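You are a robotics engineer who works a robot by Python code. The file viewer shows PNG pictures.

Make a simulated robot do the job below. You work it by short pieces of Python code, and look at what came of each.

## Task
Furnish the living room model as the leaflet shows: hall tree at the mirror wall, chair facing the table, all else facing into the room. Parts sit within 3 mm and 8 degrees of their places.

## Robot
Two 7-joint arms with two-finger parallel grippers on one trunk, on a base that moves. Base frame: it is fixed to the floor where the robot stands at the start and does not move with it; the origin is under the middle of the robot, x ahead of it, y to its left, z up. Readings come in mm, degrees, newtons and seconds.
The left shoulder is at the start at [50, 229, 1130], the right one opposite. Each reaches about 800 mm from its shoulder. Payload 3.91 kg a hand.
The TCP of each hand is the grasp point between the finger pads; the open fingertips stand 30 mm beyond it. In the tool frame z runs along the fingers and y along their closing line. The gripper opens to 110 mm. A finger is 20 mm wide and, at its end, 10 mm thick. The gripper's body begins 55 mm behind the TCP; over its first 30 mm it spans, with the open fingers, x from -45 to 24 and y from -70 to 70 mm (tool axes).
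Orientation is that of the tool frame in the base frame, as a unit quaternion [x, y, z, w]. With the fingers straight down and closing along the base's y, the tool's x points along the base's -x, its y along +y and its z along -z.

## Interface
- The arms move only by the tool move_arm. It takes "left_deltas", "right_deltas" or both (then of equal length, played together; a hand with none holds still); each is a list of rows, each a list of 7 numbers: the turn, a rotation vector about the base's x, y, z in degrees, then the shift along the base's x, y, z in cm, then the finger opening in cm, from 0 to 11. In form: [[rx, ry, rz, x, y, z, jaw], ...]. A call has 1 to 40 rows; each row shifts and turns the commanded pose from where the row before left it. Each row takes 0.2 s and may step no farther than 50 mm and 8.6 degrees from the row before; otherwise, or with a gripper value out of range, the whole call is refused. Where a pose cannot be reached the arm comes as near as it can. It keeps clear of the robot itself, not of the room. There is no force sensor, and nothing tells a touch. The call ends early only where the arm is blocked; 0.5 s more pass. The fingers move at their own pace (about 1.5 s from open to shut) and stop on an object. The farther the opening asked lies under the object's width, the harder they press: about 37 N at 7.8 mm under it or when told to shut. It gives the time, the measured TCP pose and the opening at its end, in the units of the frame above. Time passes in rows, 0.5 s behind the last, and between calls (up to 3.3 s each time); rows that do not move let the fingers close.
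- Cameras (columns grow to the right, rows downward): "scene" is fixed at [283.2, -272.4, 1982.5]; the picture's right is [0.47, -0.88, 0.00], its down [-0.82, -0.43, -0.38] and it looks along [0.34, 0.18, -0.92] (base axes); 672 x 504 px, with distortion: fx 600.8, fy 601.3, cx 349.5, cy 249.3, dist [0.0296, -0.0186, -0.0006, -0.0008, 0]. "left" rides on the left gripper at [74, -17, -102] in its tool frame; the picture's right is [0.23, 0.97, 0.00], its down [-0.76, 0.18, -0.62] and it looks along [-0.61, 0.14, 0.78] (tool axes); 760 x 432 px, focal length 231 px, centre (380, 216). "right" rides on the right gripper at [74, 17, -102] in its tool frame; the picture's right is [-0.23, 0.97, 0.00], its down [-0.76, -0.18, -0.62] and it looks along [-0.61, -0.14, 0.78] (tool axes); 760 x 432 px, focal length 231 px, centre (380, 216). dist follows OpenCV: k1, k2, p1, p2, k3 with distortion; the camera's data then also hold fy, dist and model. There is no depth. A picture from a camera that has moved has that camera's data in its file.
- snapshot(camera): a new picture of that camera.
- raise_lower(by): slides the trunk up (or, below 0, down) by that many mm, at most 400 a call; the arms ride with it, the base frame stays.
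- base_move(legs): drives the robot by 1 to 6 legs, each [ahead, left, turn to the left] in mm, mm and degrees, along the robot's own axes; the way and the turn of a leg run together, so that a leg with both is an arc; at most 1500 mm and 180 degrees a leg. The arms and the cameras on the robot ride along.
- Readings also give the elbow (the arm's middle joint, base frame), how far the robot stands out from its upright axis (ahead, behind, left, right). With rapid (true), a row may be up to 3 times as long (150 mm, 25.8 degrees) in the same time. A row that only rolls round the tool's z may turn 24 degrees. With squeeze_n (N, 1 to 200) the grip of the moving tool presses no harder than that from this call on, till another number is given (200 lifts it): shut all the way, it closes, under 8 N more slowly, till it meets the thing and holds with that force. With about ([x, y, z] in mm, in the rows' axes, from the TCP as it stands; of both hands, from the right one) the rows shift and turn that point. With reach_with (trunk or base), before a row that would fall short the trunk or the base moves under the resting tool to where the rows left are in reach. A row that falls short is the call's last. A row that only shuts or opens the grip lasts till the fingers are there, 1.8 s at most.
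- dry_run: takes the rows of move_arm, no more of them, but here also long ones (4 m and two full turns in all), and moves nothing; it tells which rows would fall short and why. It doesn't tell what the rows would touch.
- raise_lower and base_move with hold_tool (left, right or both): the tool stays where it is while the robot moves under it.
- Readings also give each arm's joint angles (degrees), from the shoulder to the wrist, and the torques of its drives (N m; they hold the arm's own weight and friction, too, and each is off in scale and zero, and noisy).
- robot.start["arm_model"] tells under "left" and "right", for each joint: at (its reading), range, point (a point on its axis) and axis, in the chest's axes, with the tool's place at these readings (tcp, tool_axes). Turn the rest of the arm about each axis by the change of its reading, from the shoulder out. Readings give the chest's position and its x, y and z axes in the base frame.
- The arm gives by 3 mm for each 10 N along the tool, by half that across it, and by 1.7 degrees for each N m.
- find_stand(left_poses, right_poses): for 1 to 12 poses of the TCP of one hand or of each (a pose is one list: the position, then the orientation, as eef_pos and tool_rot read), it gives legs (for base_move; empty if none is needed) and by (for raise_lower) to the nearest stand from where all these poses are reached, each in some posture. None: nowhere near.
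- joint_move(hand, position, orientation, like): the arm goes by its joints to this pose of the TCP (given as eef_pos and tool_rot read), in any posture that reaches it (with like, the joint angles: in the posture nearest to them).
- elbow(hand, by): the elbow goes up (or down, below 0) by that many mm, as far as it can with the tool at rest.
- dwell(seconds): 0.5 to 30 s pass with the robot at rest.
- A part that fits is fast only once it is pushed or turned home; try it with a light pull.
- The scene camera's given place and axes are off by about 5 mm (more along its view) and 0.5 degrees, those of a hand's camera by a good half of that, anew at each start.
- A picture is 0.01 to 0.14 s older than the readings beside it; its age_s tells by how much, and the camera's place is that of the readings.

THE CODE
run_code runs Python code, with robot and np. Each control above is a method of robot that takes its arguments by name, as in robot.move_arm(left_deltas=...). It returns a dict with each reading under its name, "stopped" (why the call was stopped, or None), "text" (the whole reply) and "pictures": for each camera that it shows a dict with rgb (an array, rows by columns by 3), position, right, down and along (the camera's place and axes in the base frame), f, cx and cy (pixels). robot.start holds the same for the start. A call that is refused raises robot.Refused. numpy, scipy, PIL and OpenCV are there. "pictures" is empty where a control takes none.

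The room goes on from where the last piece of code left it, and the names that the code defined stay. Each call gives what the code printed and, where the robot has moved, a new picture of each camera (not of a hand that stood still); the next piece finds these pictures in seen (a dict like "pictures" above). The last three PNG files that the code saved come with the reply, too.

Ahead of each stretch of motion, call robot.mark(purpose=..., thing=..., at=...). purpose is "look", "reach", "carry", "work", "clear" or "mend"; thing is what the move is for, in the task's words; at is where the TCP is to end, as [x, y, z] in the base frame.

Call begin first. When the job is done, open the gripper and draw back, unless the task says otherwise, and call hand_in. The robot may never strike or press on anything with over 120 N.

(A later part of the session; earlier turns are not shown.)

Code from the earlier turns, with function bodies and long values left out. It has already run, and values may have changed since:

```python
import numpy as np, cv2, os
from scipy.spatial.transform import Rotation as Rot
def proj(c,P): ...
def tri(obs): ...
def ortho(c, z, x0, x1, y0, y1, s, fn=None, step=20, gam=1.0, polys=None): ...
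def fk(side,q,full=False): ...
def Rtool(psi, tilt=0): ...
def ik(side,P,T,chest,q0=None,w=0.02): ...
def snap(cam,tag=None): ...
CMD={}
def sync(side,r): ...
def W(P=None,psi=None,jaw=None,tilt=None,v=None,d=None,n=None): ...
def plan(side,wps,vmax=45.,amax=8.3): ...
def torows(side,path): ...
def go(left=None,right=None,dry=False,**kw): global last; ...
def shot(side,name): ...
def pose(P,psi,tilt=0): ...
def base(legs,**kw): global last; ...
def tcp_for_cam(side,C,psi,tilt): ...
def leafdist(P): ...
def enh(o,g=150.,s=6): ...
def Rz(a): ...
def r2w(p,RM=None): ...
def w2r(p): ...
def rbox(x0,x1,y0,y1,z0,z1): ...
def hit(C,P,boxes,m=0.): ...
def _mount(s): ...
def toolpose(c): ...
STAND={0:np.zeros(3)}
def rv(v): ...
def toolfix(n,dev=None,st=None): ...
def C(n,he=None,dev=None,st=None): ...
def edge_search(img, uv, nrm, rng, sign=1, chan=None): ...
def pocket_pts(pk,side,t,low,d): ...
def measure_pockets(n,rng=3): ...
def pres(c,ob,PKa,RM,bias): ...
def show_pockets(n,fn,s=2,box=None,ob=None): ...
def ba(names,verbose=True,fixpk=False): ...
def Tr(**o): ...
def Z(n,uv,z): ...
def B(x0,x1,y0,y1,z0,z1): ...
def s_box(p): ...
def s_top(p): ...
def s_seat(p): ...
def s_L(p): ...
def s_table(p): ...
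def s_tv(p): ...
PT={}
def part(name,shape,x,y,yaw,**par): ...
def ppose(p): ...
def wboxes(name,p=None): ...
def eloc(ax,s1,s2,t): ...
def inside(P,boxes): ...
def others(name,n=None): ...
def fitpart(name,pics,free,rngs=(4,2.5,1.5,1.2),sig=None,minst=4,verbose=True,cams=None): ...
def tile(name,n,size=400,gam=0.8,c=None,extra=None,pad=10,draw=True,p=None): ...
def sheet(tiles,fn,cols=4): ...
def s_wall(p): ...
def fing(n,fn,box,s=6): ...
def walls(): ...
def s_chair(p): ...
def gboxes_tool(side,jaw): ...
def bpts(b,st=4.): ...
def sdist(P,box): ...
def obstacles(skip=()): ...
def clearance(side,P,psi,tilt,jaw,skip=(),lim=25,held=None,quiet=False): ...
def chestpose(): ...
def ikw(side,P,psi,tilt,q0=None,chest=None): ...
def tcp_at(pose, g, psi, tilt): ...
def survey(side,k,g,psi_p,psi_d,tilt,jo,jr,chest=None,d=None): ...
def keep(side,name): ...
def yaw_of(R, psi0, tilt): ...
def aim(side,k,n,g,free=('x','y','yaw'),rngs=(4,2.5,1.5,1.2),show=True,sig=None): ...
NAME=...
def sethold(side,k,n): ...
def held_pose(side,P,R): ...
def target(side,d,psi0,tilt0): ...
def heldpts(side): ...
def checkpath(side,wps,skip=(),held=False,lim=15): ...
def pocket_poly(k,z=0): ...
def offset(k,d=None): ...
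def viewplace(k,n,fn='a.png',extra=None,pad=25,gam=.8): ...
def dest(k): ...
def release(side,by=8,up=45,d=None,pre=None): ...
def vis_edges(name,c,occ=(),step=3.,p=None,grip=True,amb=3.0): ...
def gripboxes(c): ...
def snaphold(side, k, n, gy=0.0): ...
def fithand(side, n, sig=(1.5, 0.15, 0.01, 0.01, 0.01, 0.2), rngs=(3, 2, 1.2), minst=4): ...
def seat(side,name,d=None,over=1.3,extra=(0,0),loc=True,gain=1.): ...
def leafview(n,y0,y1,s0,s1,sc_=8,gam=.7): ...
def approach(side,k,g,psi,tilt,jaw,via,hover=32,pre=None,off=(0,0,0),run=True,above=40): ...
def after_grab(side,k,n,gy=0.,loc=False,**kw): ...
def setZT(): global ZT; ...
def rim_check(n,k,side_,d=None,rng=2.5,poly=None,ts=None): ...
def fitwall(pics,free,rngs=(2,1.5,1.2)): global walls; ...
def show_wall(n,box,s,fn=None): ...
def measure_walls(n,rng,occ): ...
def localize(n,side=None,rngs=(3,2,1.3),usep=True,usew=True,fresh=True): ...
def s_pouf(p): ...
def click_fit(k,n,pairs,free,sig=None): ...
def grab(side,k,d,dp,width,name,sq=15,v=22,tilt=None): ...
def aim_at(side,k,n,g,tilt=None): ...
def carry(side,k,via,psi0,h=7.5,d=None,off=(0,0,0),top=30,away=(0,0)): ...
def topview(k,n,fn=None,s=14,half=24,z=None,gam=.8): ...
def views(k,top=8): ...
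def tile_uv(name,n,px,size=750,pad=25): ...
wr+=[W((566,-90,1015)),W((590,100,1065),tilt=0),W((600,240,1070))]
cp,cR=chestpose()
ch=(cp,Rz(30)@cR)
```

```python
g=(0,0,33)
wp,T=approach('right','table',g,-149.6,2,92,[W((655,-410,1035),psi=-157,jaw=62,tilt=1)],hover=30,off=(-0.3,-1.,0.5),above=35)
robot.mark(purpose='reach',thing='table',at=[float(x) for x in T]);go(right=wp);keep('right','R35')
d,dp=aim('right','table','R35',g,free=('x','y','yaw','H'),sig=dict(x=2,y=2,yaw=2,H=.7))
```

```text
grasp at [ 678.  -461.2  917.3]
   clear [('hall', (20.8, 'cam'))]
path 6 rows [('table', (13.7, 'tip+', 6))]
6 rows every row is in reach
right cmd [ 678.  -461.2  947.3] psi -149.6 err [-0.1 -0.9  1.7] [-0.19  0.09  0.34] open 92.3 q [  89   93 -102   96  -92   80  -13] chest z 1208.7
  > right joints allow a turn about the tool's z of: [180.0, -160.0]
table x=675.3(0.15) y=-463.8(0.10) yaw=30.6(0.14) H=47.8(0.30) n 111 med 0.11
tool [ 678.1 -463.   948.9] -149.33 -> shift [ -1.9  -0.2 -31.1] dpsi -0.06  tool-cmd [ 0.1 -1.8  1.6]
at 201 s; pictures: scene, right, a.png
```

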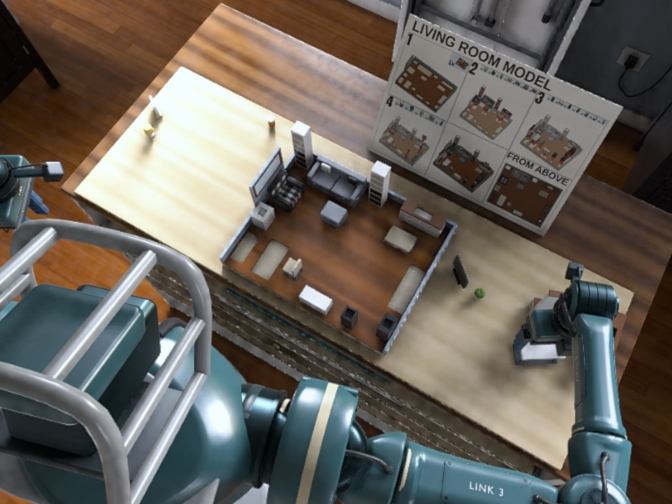

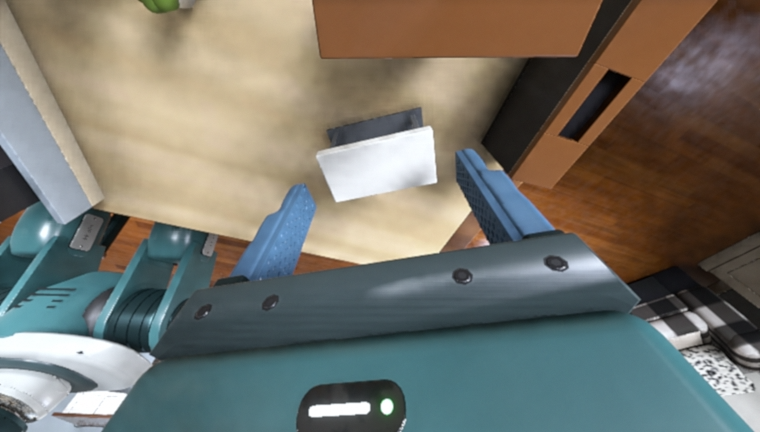

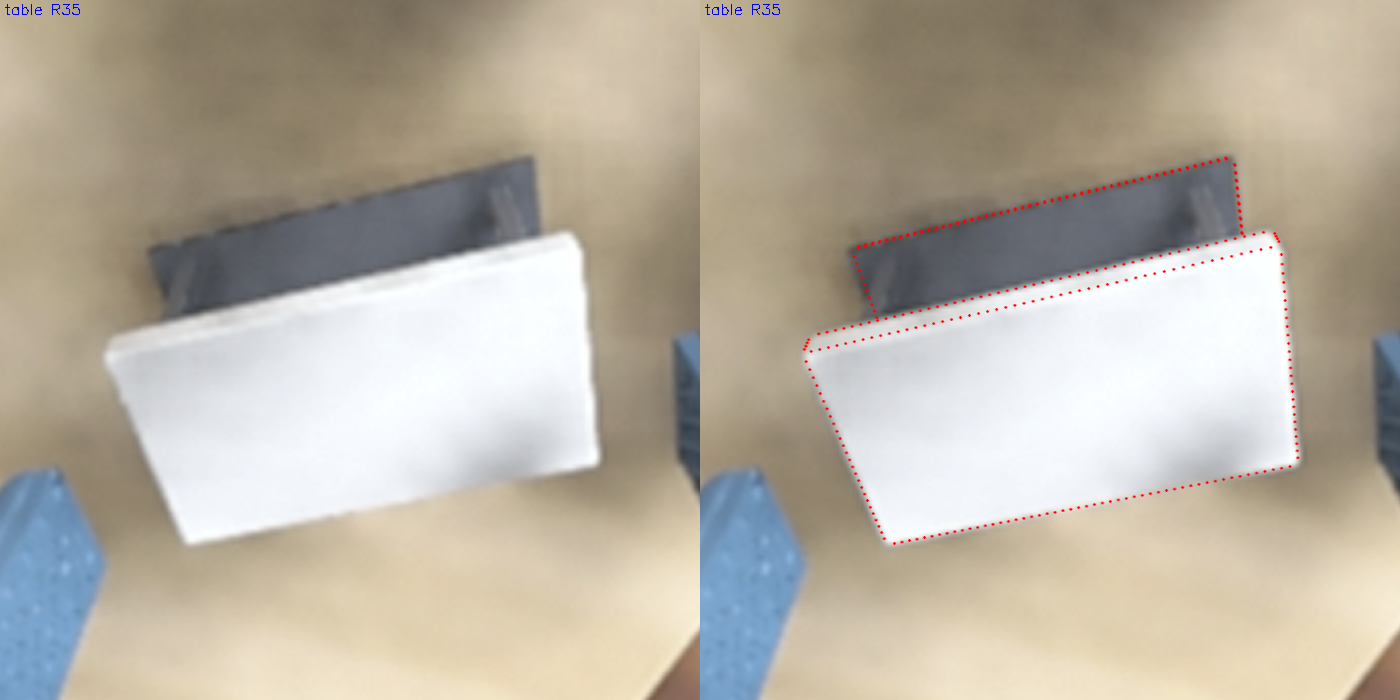

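```python
localize('R35');d,dp=aim('right','table','R35',g,free=('x','y','yaw','H'),sig=dict(x=2,y=2,yaw=2,H=.7),show=False)
grab('right','table',d+[0,0,-1.5],dp,77.5,'R36',sq=15)
localize('R36')
fitpart('table',['R36'],['x','y','H','tt'],sig=dict(x=1,y=1,H=1,tt=.5),rngs=(3,2,1.2))
after_grab('right','table','R36')
```

```text
loc R35 0 35 dev [ 0.85  1.09  0.45  0.04 -0.   -0.08] med 0.20 tool-cmd [ 0.92 -0.7   2.03]
table x=676.1(0.15) y=-462.7(0.10) yaw=30.5(0.14) H=48.2(0.31) n 109 med 0.11
tool [ 678.9 -461.9  949.3] -149.41 -> shift [ -1.9  -0.2 -31.5] dpsi -0.04  tool-cmd [ 0.9 -0.7  2. ]
right cmd [ 676.1 -461.4  914.3] psi -149.6 err [0.6 1.1 0.6] [-0.27 -0.05  0.28] open 77.4 q [  86   91 -105   95  -92   73  -12] chest z 1208.7
  > right joints allow a turn about the tool's z of: [180.0, -160.0]
loc R36 0 5 dev [ 0.22  0.14 -0.13 -0.01 -0.01 -0.02] med 0.05 tool-cmd [0.46 0.77 0.5 ]
table x=676.0(0.21) y=-461.7(0.13) H=49.7(0.27) tt=6.3(0.27) n 111 med 0.14
in hand [ 1.08  0.   59.95] part axes in tool [-179.7    0.     3.2]
hand fit [-0.    0.15 -0.   -0.    0.   -0.01] n 158 med 0.12
in hand [ 1.07  0.15 59.96] part axes in tool [-179.7   -0.     3.2]
at 203 s; pictures: scene, right, a.png
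```

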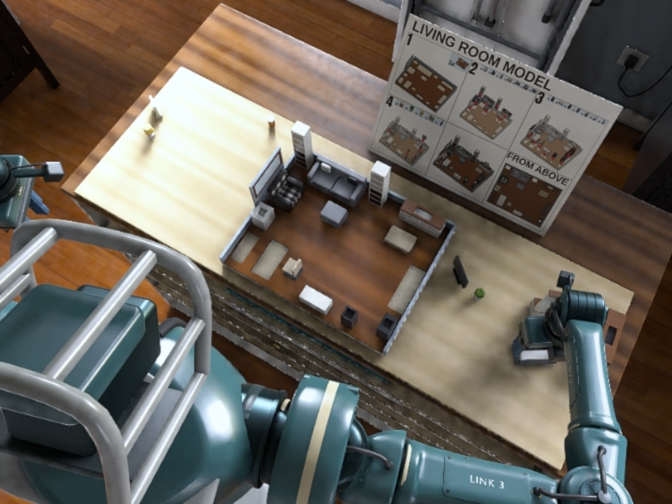

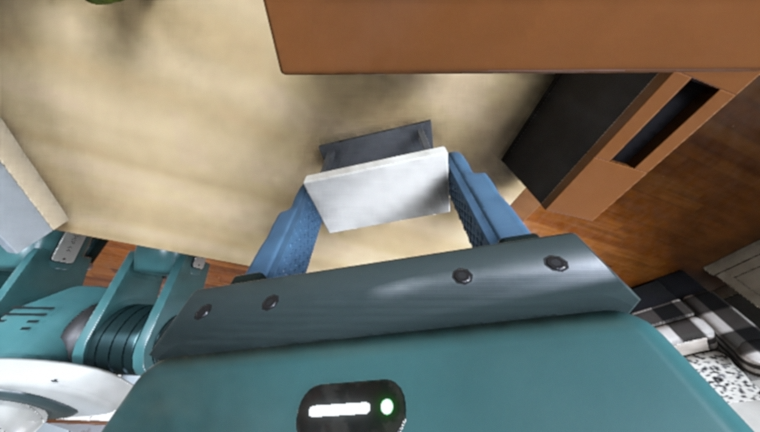

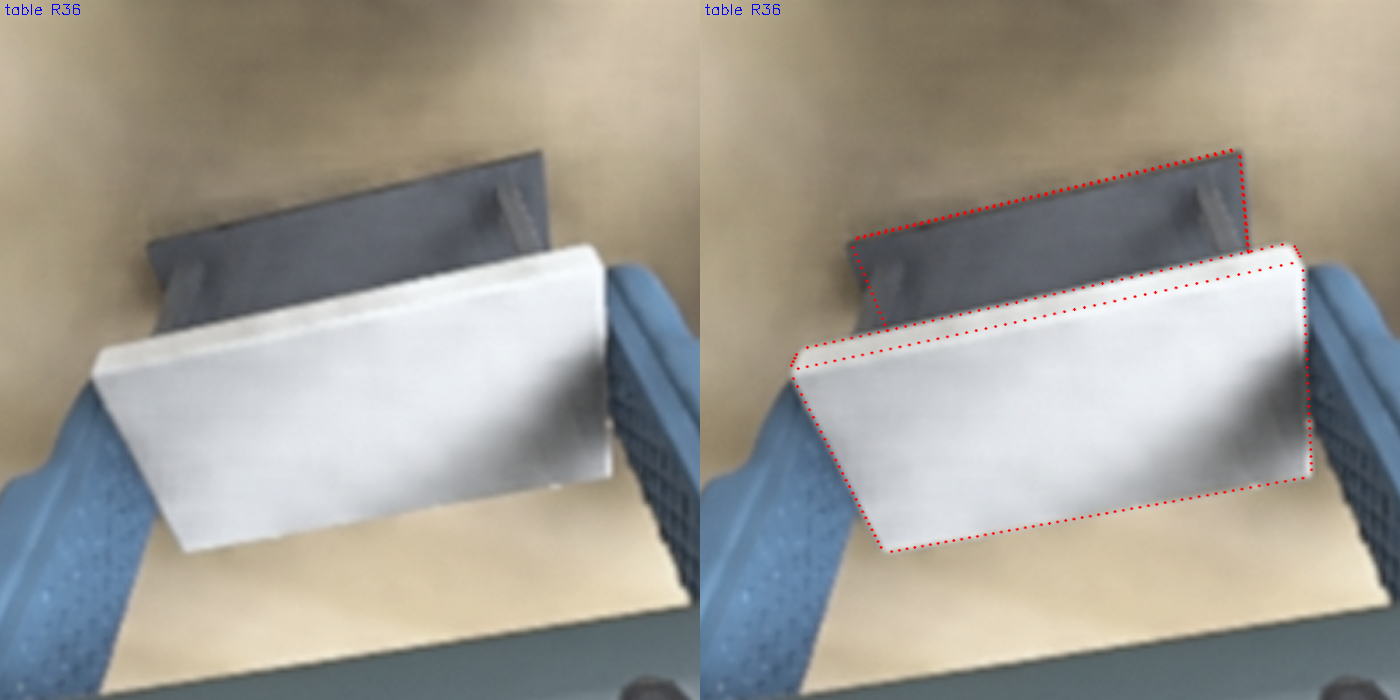

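```python
PT['table']['p'].update(hb=2.5,W=77.5);fithand('right','R36')
wp,T=carry('right','table',[W(d=(0,0,12),v=12),W((672,-452,965),psi=-147,v=40),W((660,-380,995),psi=-137),W((645,-130,1005),psi=-108),W((606,45,1005),psi='end')],-91.9,off=(0,0,1.),top=30)
robot.mark(purpose='carry',thing='table',at=[float(x) for x in T]); go(right=wp); keep('right','R37'); localize('R37','right'); offset('table'); viewplace('table','R37')
```

```text
hand fit [-0.    0.05 -0.   -0.    0.    0.  ] n 149 med 0.11
in hand [ 1.07  0.2  59.96] part axes in tool [-179.7   -0.     3.2]
target [599.4  73.  927.7] -91.9 2.03
path 22 rows [('floor', (2.3, 'held', 22)), ('mat', (5.3, 'held', 1))]
22 rows every row is in reach
right cmd [599.4  73.  935.2] psi -91.9 err [ 0.4 -0.2  1.3] [-0.   -0.12 -0.05] open 77.3 q [  87   15 -102  100  -94   80   11] chest z 1206.7
  > right joints allow a turn about the tool's z of: [160.0, -180.0]
loc R37 39 60 dev [-0.09  0.26 -0.22  0.02  0.01  0.01] med 0.10 tool-cmd [ 0.61 -0.25  1.08]
table off [ 0.69 -0.23  7.58] yaw -0.03 tilt 0.14 -0.02
at 207 s; pictures: scene, right, a.png
```

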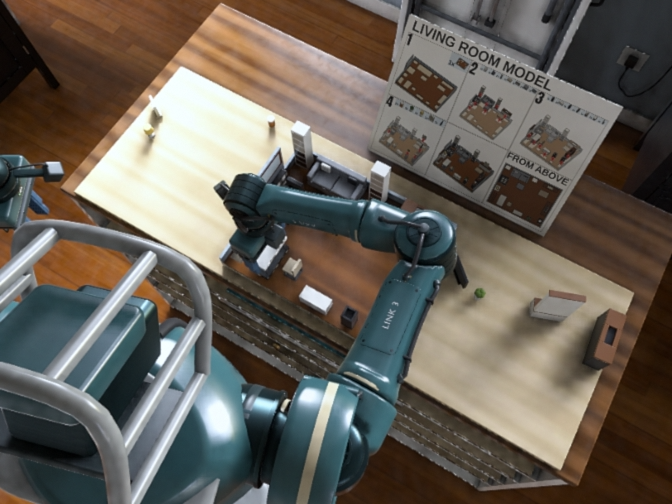

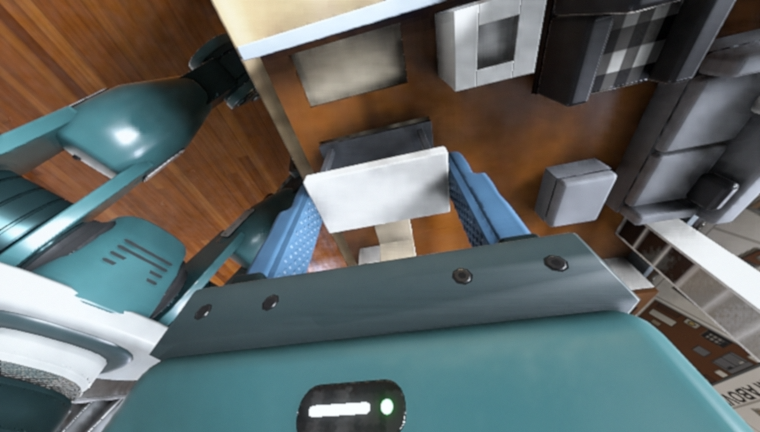

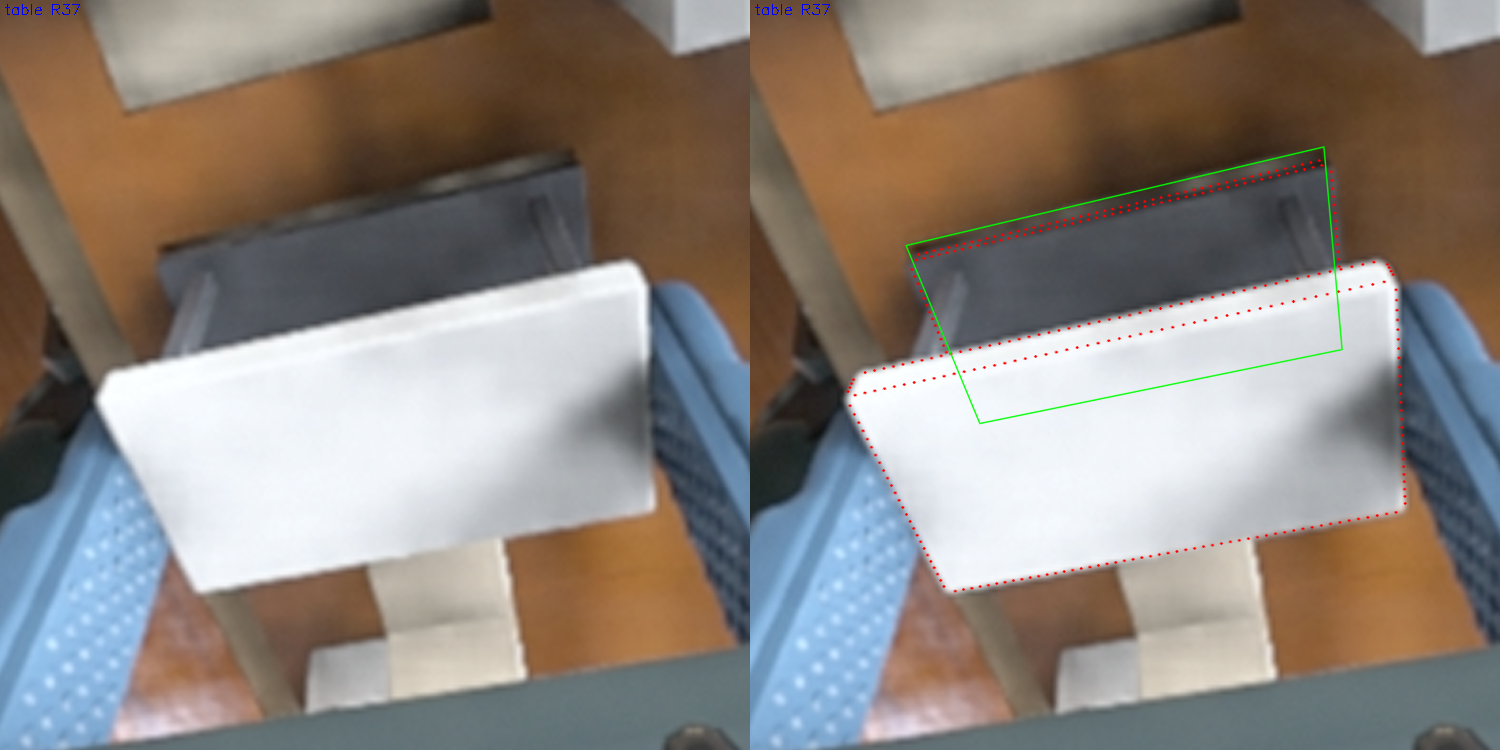

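```python
seat('right','R38',over=1.3,gain=.8); viewplace('table','R38')
```

```text
right cmd [598.8  73.2 926.3] psi -91.9 err [1.2 1.3 2.2] [ 0.16 -0.12  0.03] open 77.3 q [  87   14 -102   99  -95   79   12] chest z 1206.8
  > right joints allow a turn about the tool's z of: [160.0, -180.0]
loc R38 43 20 dev [-0.12 -0.6  -0.71  0.    0.01  0.01] med 0.16 tool-cmd [0.84 0.19 1.98]
table off [ 0.41  0.5  -0.4 ] yaw 0.09 tilt 0.11 -0.12
at 209 s; pictures: scene, right, a.png
```

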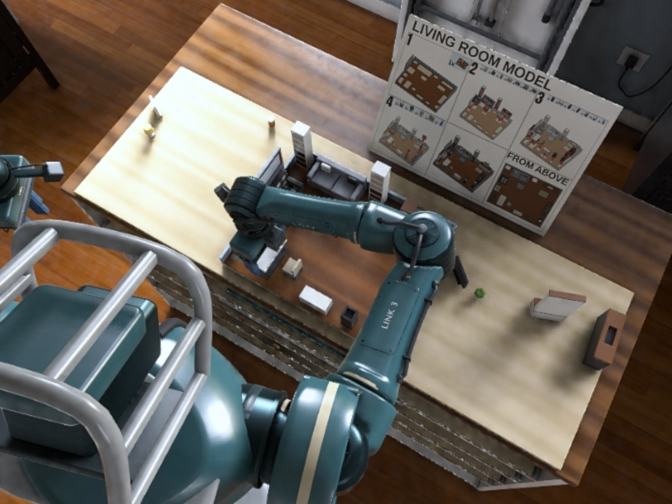

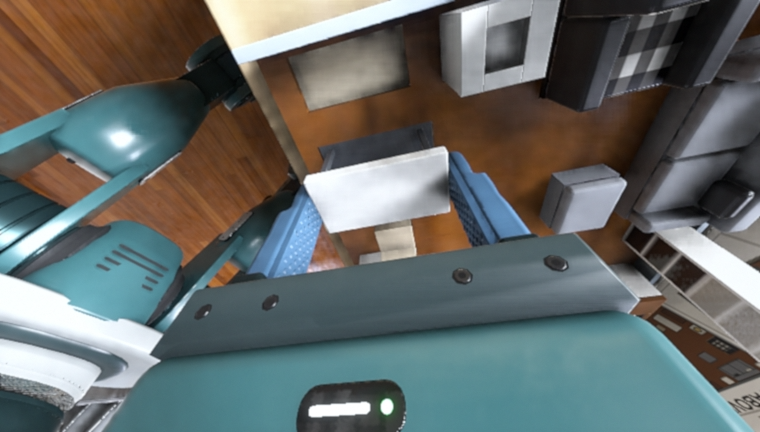

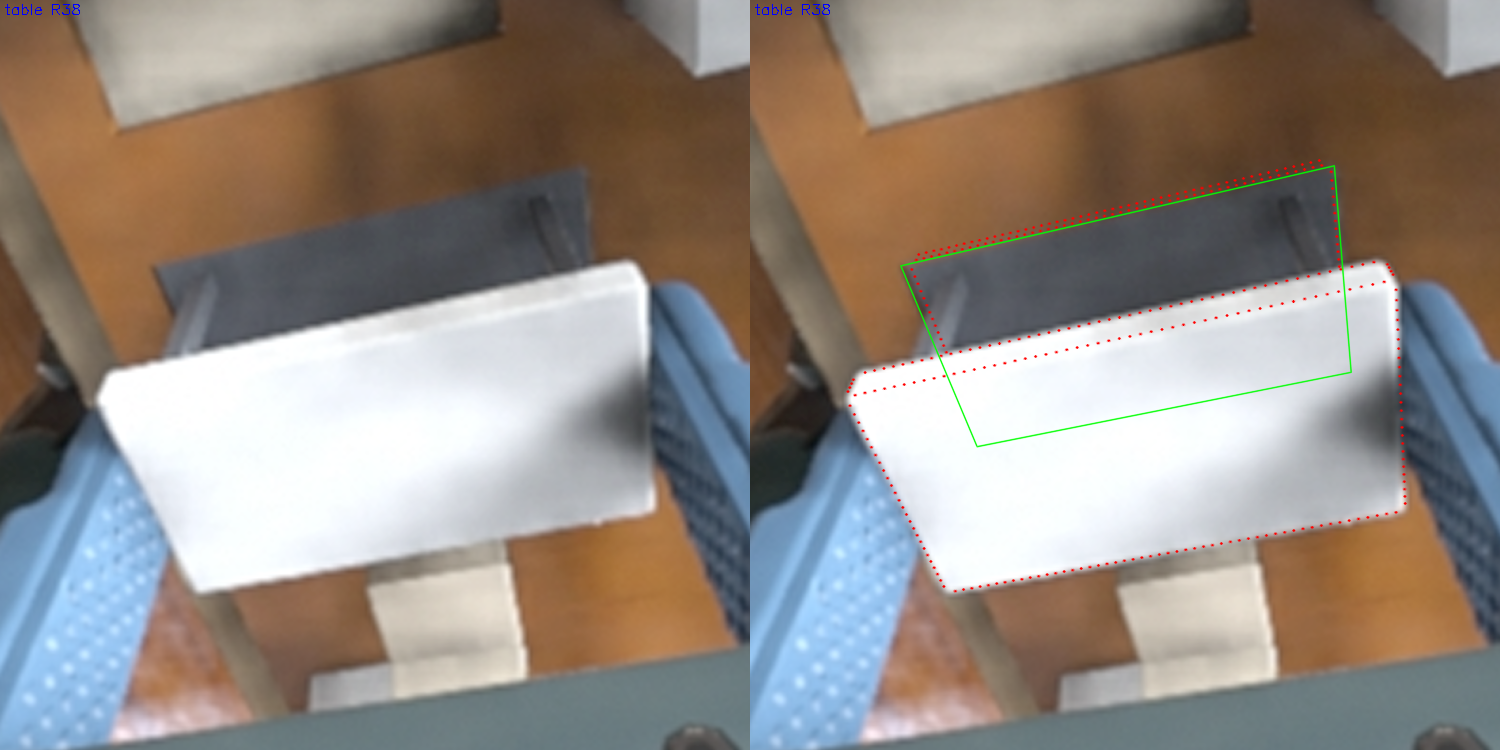

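```python
def drylong(side,poses):
    P=CMD[side]['P'].copy();R=CMD[side]['R'];psi=CMD[side]['psi'];tl=CMD[side]['tilt'];rows=[]
    for P1,p1,t1 in poses:
        n=max(1,int(np.ceil(abs(p1-psi)/60)));P1=np.array(P1,float);P0=P.copy();ps0=psi;t0=tl
        for i in range(1,n+1):
            a=i/n;Pn=P0+(P1-P0)*a;Rn=Rtool(ps0+(p1-ps0)*a,t0+(t1-t0)*a)
            rows.append(list(np.degrees(Rot.from_matrix(Rn@R.T).as_rotvec()))+list((Pn-P)/10)+[8.]);P=Pn;R=Rn
        psi=p1;tl=t1
    print(len(rows),robot.dry_run(**{side+'_deltas':[[float(x) for x in r] for r in rows]})['text'])
drylong('right',[((600,73,1000),-91.9,0),((756,-455,1050),-162,0),((756,-455,980),-162,0),((756,-455,1060),-162,0),((598,138,1060),-271.9,0),((598,138,992),-271.9,0)])
drylong('right',[((600,73,1000),-91.9,0),((756,-455,1050),17.9,0),((756,-455,980),17.9,0),((756,-455,1060),17.9,0),((598,138,1060),-91.9,0),((598,138,992),-91.9,0)])
drylong('right',[((600,73,1000),-91.9,0),((756,-455,1050),-72.1,0),((756,-455,980),-72.1,0),((756,-455,1060),-72.1,0),((598,138,1060),-181.9,0),((598,138,992),-181.9,0)])
print([(n,proj(C(n),np.array([[760,-453,950.]]))[0].round()) for n in ('R6','R7','R9','R10','R3','R2','R1','R0')])
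sheet([tile('hall',n,700,pad=8,draw=False,gam=1.3) for n in ('R7','R6')],'a.png',2)
```

```text
8 every row is in reach
8 right hand would fall short: row 3, 4, 5 (row 3: joint 7 at its end (1 is at the shoulder); short by 32.0 mm and 6.0 degrees; another posture of the arm reaches the last pose; with reach_with the robot looks for a place from which the rows are in reach)
7 every row is in reach
[('R6', array([121., 240.])), ('R7', array([440., 196.])), ('R9', array([360., 299.])), ('R10', array([358., 373.])), ('R3', array([191., 157.])), ('R2', array([281., 199.])), ('R1', array([312., 262.])), ('R0', array([304., 286.]))]
at 209 s; pictures: scene, a.png
```

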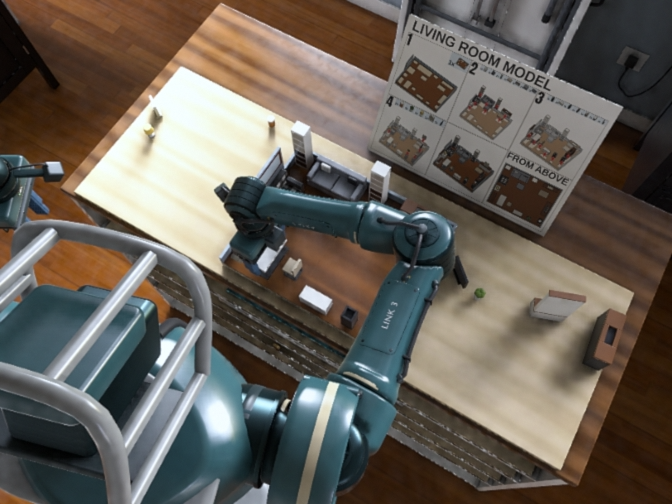

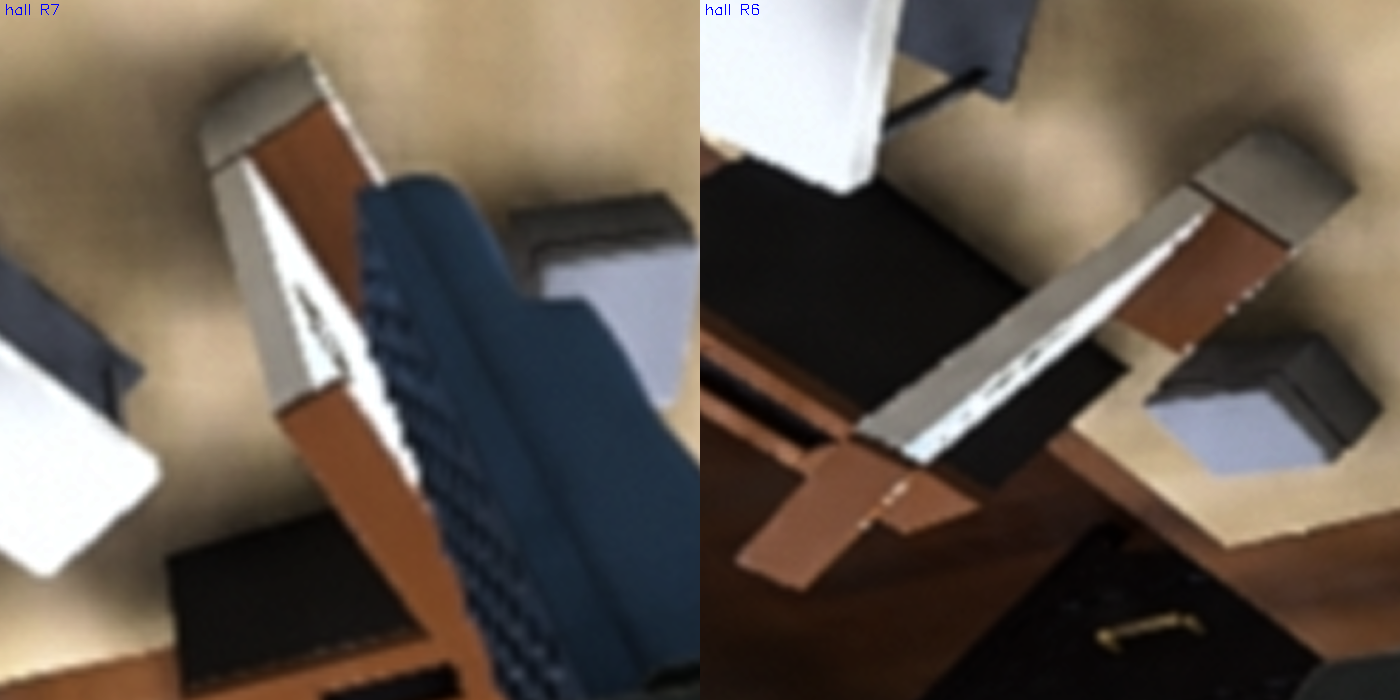

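```python
wr=release('right',by=8,up=40);PT['table']['p'].update(dest('table'));go(right=wr)
g=(-9.5,0,96)
wp,T=approach('right','hall',g,-162.1,0,78,[W((606,50,1000),psi=-96),W((680,-220,1060),psi=-133,jaw=80)],hover=36,off=(0.3,0,1.),above=26)
robot.mark(purpose='reach',thing='hall tree',at=[float(x) for x in T]);go(right=wp);keep('right','R39');localize('R39')
def s_hall(p):
    D,Wd=p['D']/2,p['W']/2
    return [B(-D,D,-Wd,Wd,0,p['hs']),B(-D,-D+p['tp'],-Wd,Wd,p['hs'],p['H']-p['tc']),B(-D,-D+p['tb'],-Wd,Wd,p['H']-p['tc'],p['H'])]
PT['hall']['shape']=s_hall;PT['hall']['p'].update(tp=8.,tc=2.)
d,dp=aim('right','hall','R39',g,free=('x','y','yaw','H','tb','hs'),sig=dict(x=2,y=2,yaw=2,H=.7,tb=.5,hs=.7))
```

```text
right cmd [598.8  73.2 966.3] psi -91.9 err [0.2 1.  0. ] [ 0.16 -0.12  0.03] open 85.2 q [ 90  15 -99 101 -92  83  12] chest z 1206.7
  > right joints allow a turn about the tool's z of: [160.0, -180.0]
grasp at [ 754.7 -455.4  979.8]
   clear []
path 16 rows [('hall', (10.4, 'tip+', 16))]
16 rows every row is in reach
right cmd [ 754.7 -455.4 1015.8] psi -162.1 err [0.1 0.3 0.9] [-0.32 -0.17  0.16] open 78.2 q [ 94  81 -94  81 -90  89  -4] chest z 1207.5
  > right joints allow a turn about the tool's z of: [170.0, -160.0]
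loc R39 22 114 dev [-0.22  0.37  0.53  0.05 -0.    0.03] med 0.10 tool-cmd [-0.01  0.59  1.24]
hall x=764.6(0.09) y=-452.0(0.08) yaw=18.0(0.16) H=124.9(0.23) tb=11.5(0.50) hs=31.9(0.45) n 181 med 0.08
tool [ 754.7 -454.8 1017.1] -161.88 -> shift [  0.9  -0.2 -36.2] dpsi -0.09  tool-cmd [-0.   0.6  1.2]
at 214 s; pictures: scene, right, a.png
```

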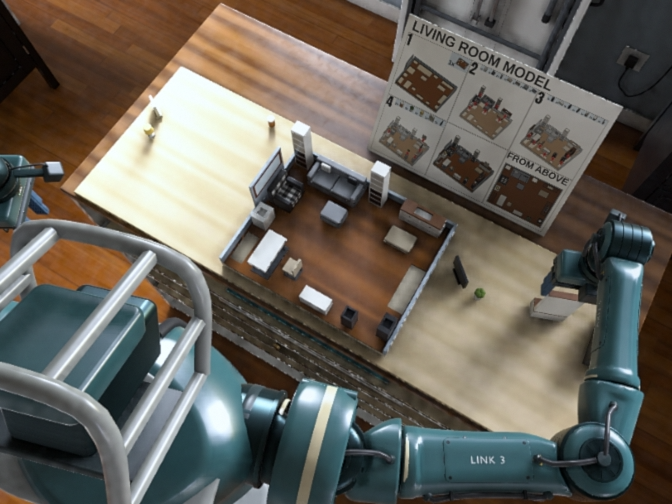

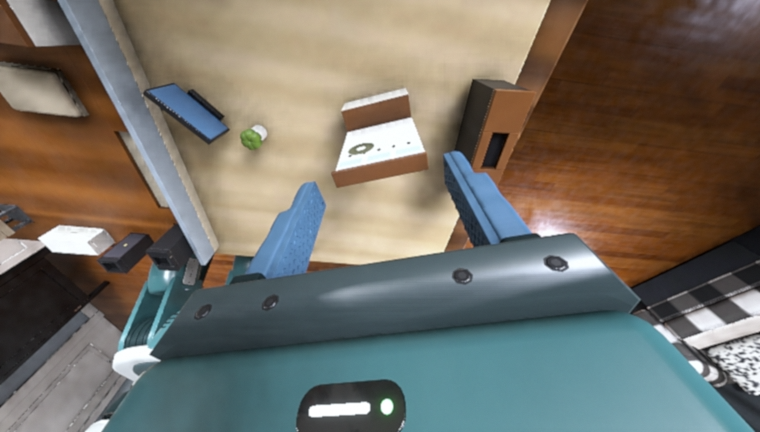

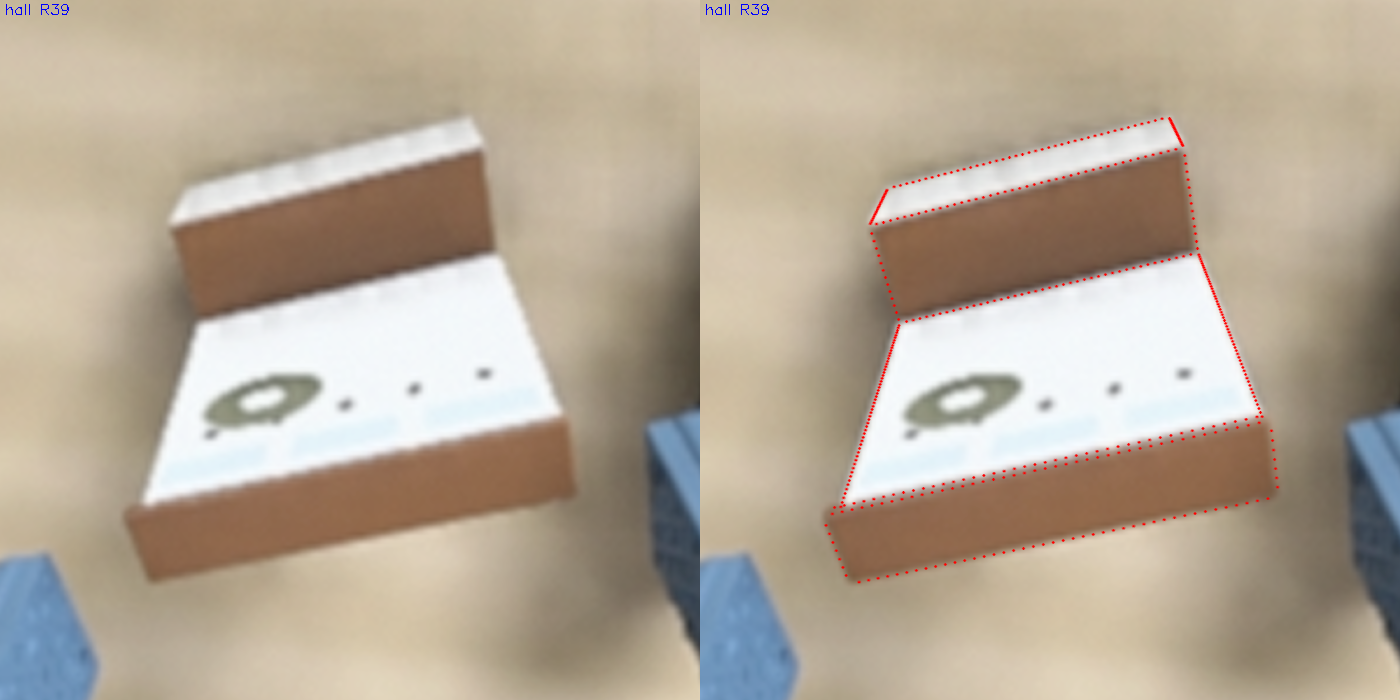

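```python
grab('right','hall',d,dp,63.7,'R40',sq=15)
localize('R40')
fitpart('hall',['R40'],['x','y','yaw','H','hs'],sig=dict(x=1,y=1,yaw=1,H=1,hs=1),rngs=(3,2,1.2))
print(yaw_of(C('R40')['R'],CMD['right']['psi'],0)+180)
sethold('right','hall','R40');fithand('right','R40',sig=(1.5,.5,.01,.2,.2,.5))
sheet([tile('hall','R40',700,draw=False,pad=25),tile('hall','R40',700,pad=25)],'a.png',2)
```

```text
right cmd [ 755.6 -455.5  979.6] psi -162.2 err [0.1 0.3 1.7] [-0.32 -0.17  0.25] open 63.8 q [  94   80 -102   80  -88   83   -5] chest z 1207.6
  > right joints allow a turn about the tool's z of: [170.0, -160.0]
loc R40 20 100 dev [ 0.01  0.38  0.36  0.02 -0.02  0.02] med 0.11 tool-cmd [0.01 0.33 1.79]
hall x=764.4(0.09) y=-452.4(0.08) yaw=18.1(0.15) H=125.0(0.16) hs=32.0(0.36) n 179 med 0.12
18.115376928579707
in hand [  8.98  -0.37 126.56] part axes in tool [-179.8   -0.    -0.2]
hand fit [-0.04  0.13  0.    0.17  0.05 -0.08] n 263 med 0.12
in hand [  9.02  -0.56 126.55] part axes in tool [-179.6   -0.1   -0.1]
at 216 s; pictures: scene, right, a.png
```

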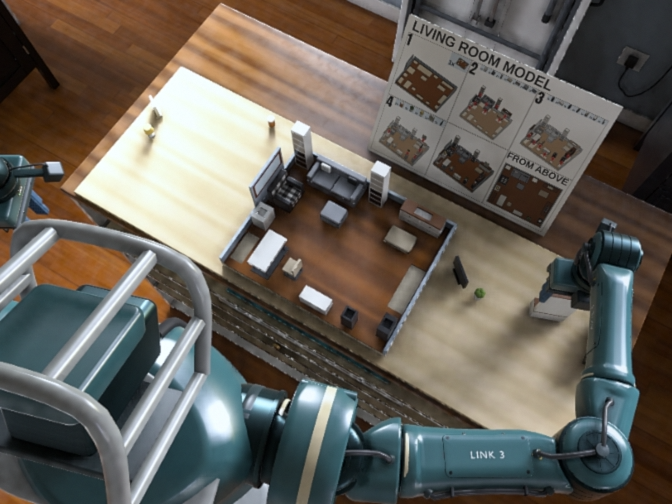

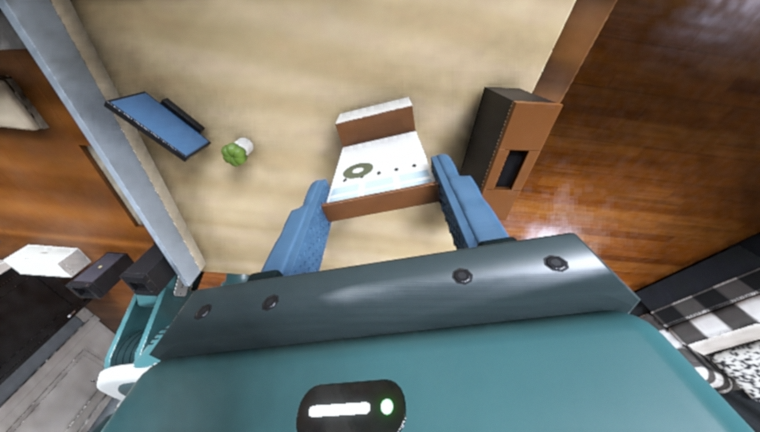

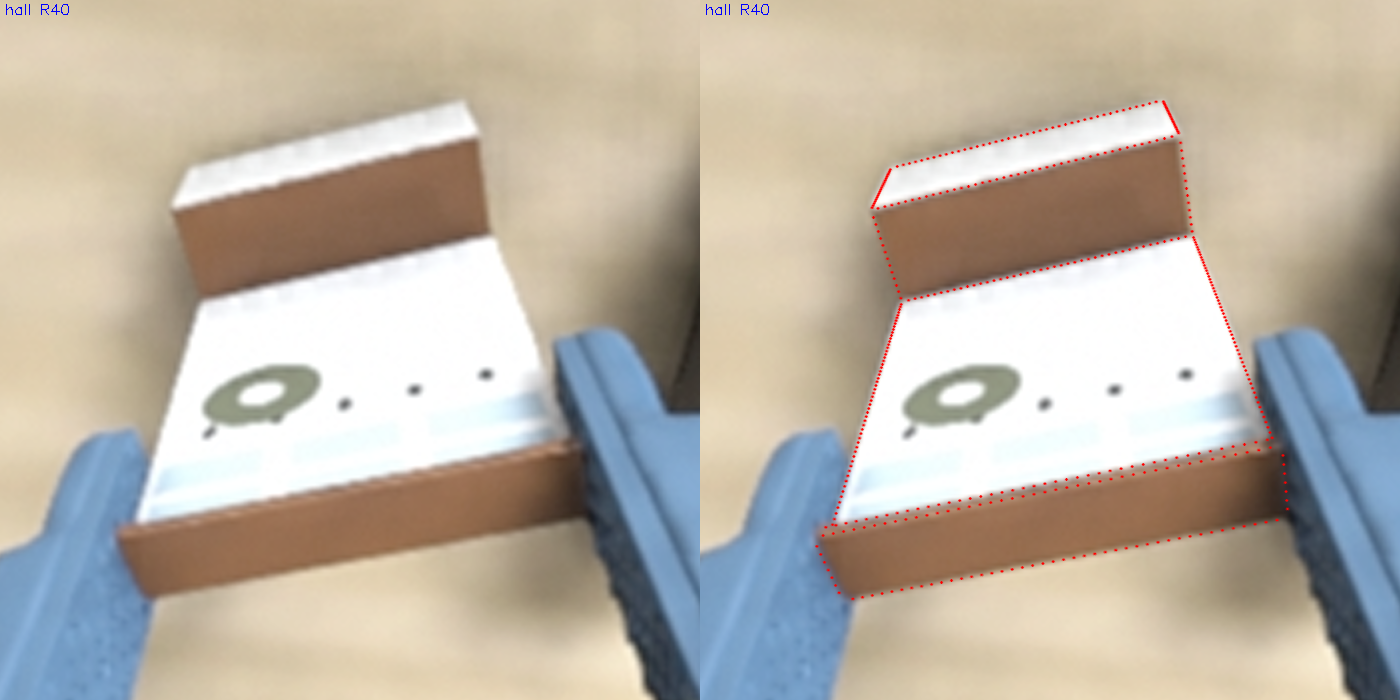

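```python
wp,T=carry('right','hall',[W(d=(0,0,12),v=12),W((750,-447,1030),psi=-166,v=40),W((722,-360,1066),psi=-184),W((660,-100,1074),psi=-228),W((612,80,1074),psi=-263),W((601,125,1064),psi='end')],-271.9,off=(0.3,0.3,1.),top=30,away=(0,-4))
```

```text
target [597.  138.9 994.3] -271.8 -0.08
path 24 rows [('floor', (2.3, 'held', 24)), ('mat', (4.0, 'held', 1)), ('wall0', (4.2, 'held', 21))]
24 rows every row is in reach
at 216 s; pictures: scene
```

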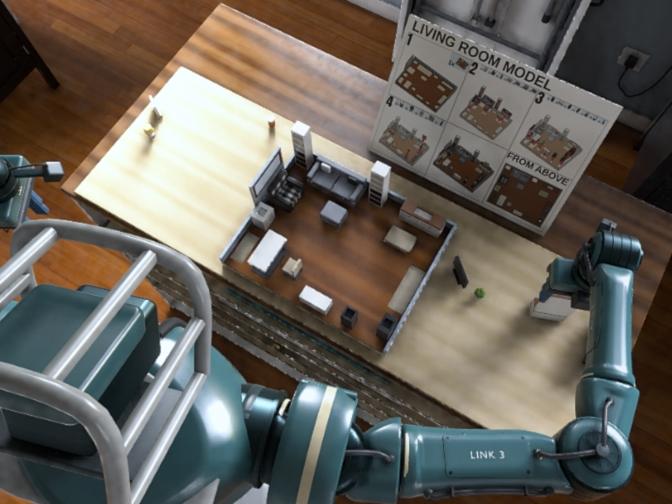

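```python
robot.mark(purpose='carry',thing='hall tree',at=[float(x) for x in T]); r=go(right=wp[:-5])
er=np.degrees(Rot.from_matrix(Rot.from_quat(r['right_tool_rot']).as_matrix()@CMD['right']['R'].T).as_rotvec());e=np.array(r['right_eef_pos'])-CMD['right']['P']
if not r['stopped'] and np.abs(er).max()<1 and np.abs(e[:2]).max()<2.2: go(right=wp[-5:])
keep('right','R41'); localize('R41','right'); offset('hall'); viewplace('hall','R41')
```

```text
right cmd [ 597.   134.9 1031.8] psi -271.8 err [-1.5  0.5  0.3] [ 0.   -0.08  0.03] open 63.8 q [ 129   -9 -131   90  -41   54  173] chest z 1207.3
  > right joints allow a turn about the tool's z of: [10.0, -360.0]
right cmd [ 597.   138.9 1001.8] psi -271.8 err [-0.4 -0.9  1.3] [0.   0.08 0.03] open 63.8 q [ 125  -11 -134   90  -42   51  173] chest z 1207.3
  > right joints allow a turn about the tool's z of: [10.0, -360.0]
loc R41 0 83 dev [ 0.32 -0.95  0.3  -0.   -0.01 -0.04] med 0.11 tool-cmd [-0.7  -1.11  1.32]
hall off [-1.02 -1.62  7.83] yaw 0.10 tilt 0.37 -0.10
at 222 s; pictures: scene, right, a.png
```

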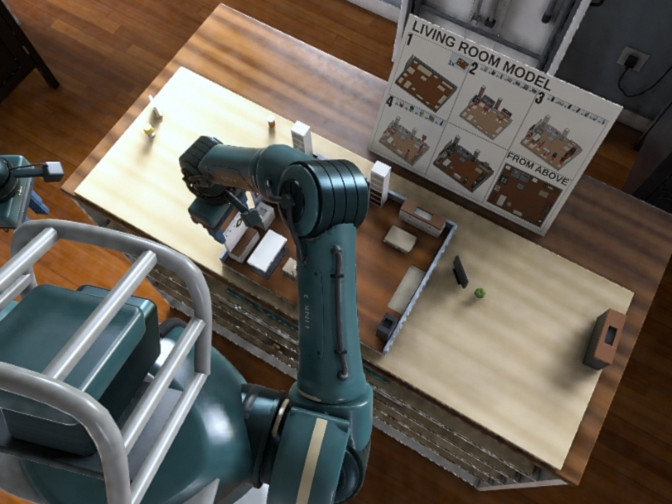

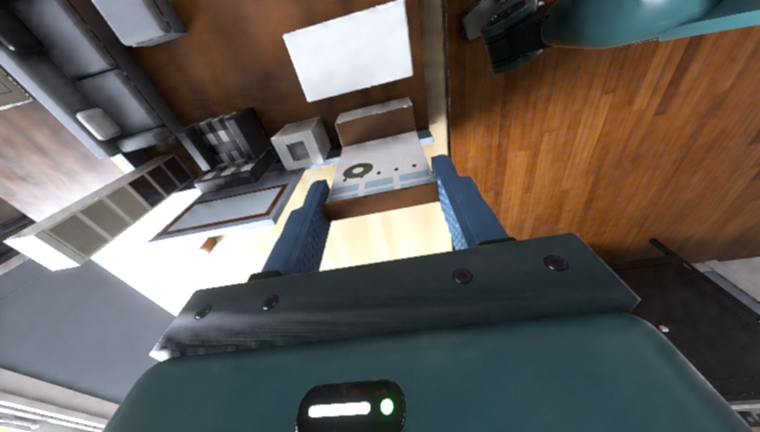

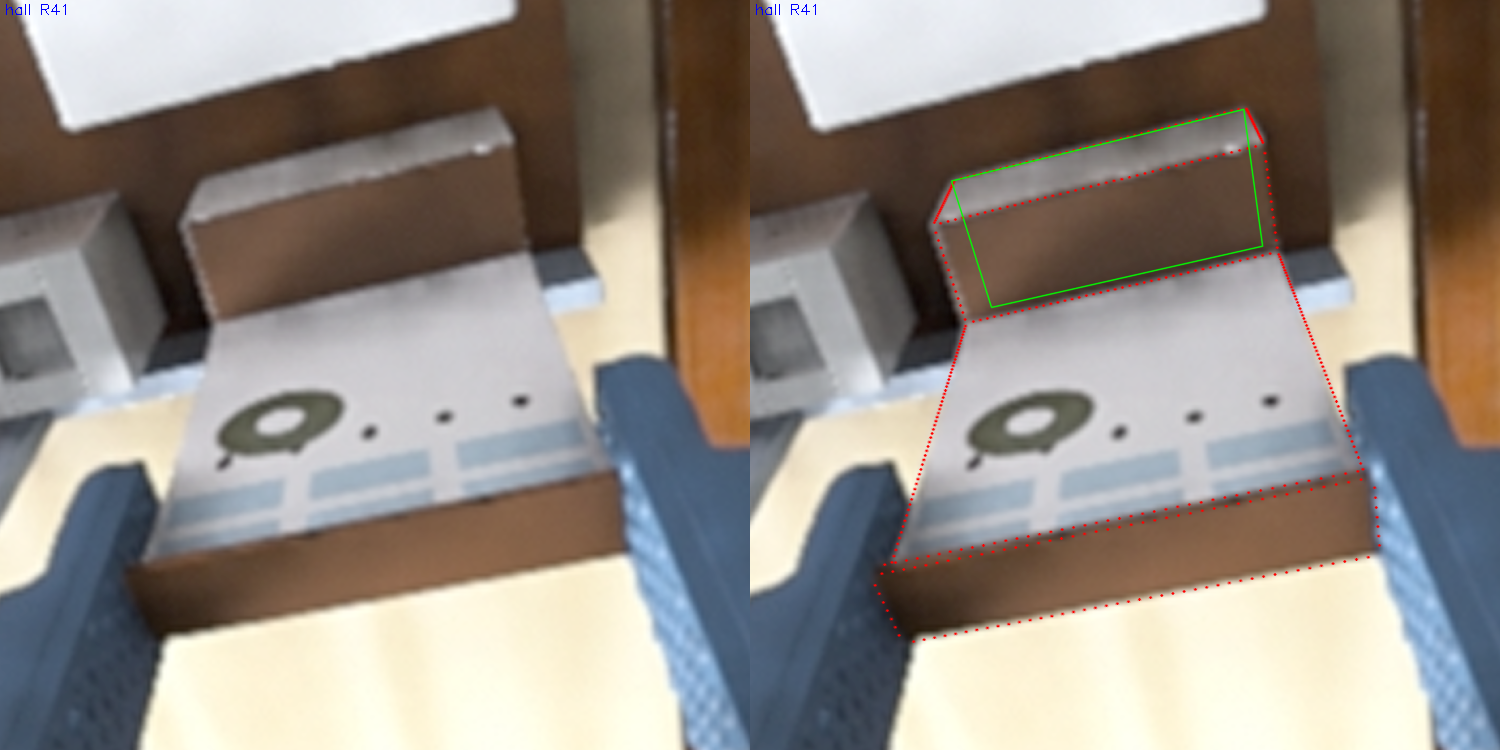

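```python
fithand('right','R41',sig=(.5,.3,.01,.2,.2,.3));offset('hall')
def checkpart(k,n,free=('x','y'),rngs=(2.5,1.5,1.2),**kw):
    p0=dict(PT[k]['p']);fitpart(k,[n] if isinstance(n,str) else n,list(free),rngs=rngs,verbose=False,**kw);p=dict(PT[k]['p']);PT[k]['p'].update(p0)
    print(k,n,{a:round(p[a]-p0[a],2) for a in free});return p
for k in ('table','night','arm','otto','bookL'): checkpart(k,'R41')
for k in ('night','arm','otto','bookL'): checkpart(k,['R37','R38'])
sheet([tile(k,'R41',480,pad=10) for k in ('table','night','arm')],'a.png',3)
```

```text
hand fit [ 0.15  0.04 -0.    0.06  0.01 -0.05] n 261 med 0.20
in hand [  9.19  -0.62 126.55] part axes in tool [-179.6   -0.2   -0.1]
hall off [-0.96 -1.79  7.83] yaw 0.05 tilt 0.42 -0.10
table R41 {'x': np.float64(-0.17), 'y': np.float64(0.82)}
night R41 {'x': np.float64(-0.41), 'y': np.float64(-0.09)}
arm R41 {'x': np.float64(2.93), 'y': np.float64(-1.26)}
otto R41 {'x': np.float64(-1.08), 'y': np.float64(0.54)}
bookL R41 {'x': np.float64(0.28), 'y': np.float64(0.46)}
night ['R37', 'R38'] {'x': np.float64(0.1), 'y': np.float64(-0.45)}
arm ['R37', 'R38'] {'x': np.float64(1.79), 'y': np.float64(-1.2)}
otto ['R37', 'R38'] {'x': np.float64(-0.77), 'y': np.float64(1.02)}
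bookL ['R37', 'R38'] {'x': np.float64(0.0), 'y': np.float64(0.0)}
at 222 s; pictures: a.png
```

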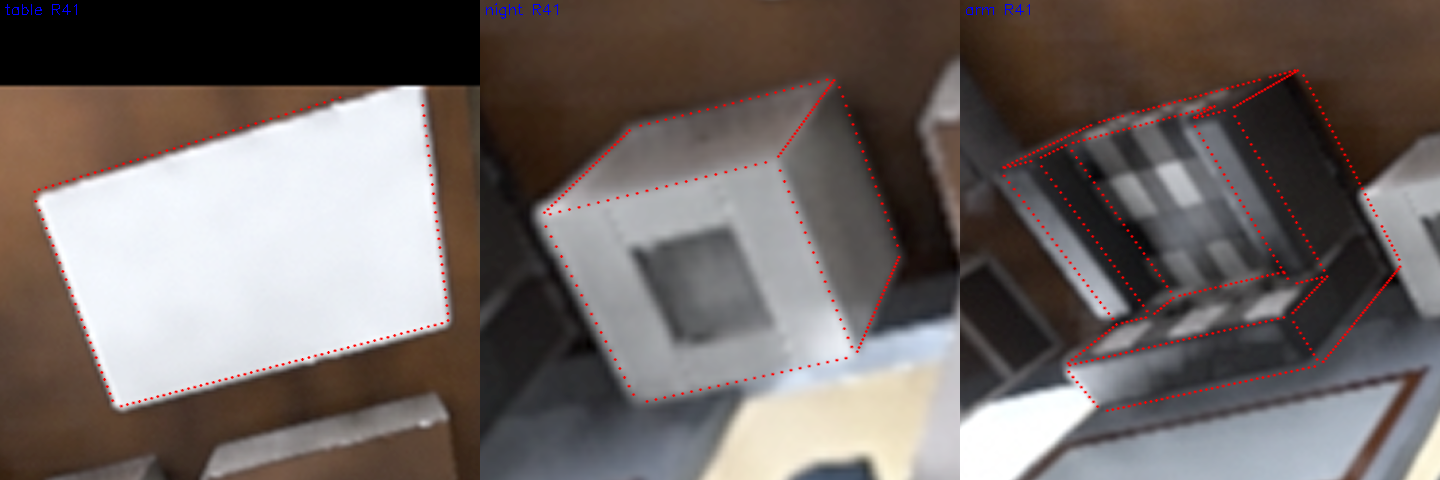

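```python
seat('right','R42',over=1.3,extra=(-0.55,-0.1)); viewplace('hall','R42')
for k in ('table','night'): checkpart(k,'R42')
```

```text
right cmd [597.4 140.6 992.6] psi -271.8 err [-0.5 -1.   3.4] [-0.16  0.08  0.19] open 63.8 q [ 125  -12 -135   89  -41   50  172] chest z 1207.5
  > right joints allow a turn about the tool's z of: [10.0, -360.0]
loc R42 1 95 dev [ 0.33 -0.83  0.13  0.   -0.   -0.02] med 0.13 tool-cmd [-0.   -0.69  3.22]
hall off [-0.02  0.16  0.61] yaw 0.15 tilt 0.35 -0.18
table R42 {'x': np.float64(-0.03), 'y': np.float64(0.6)}
night R42 {'x': np.float64(-0.21), 'y': np.float64(-0.09)}
at 223 s; pictures: scene, right, a.png
```

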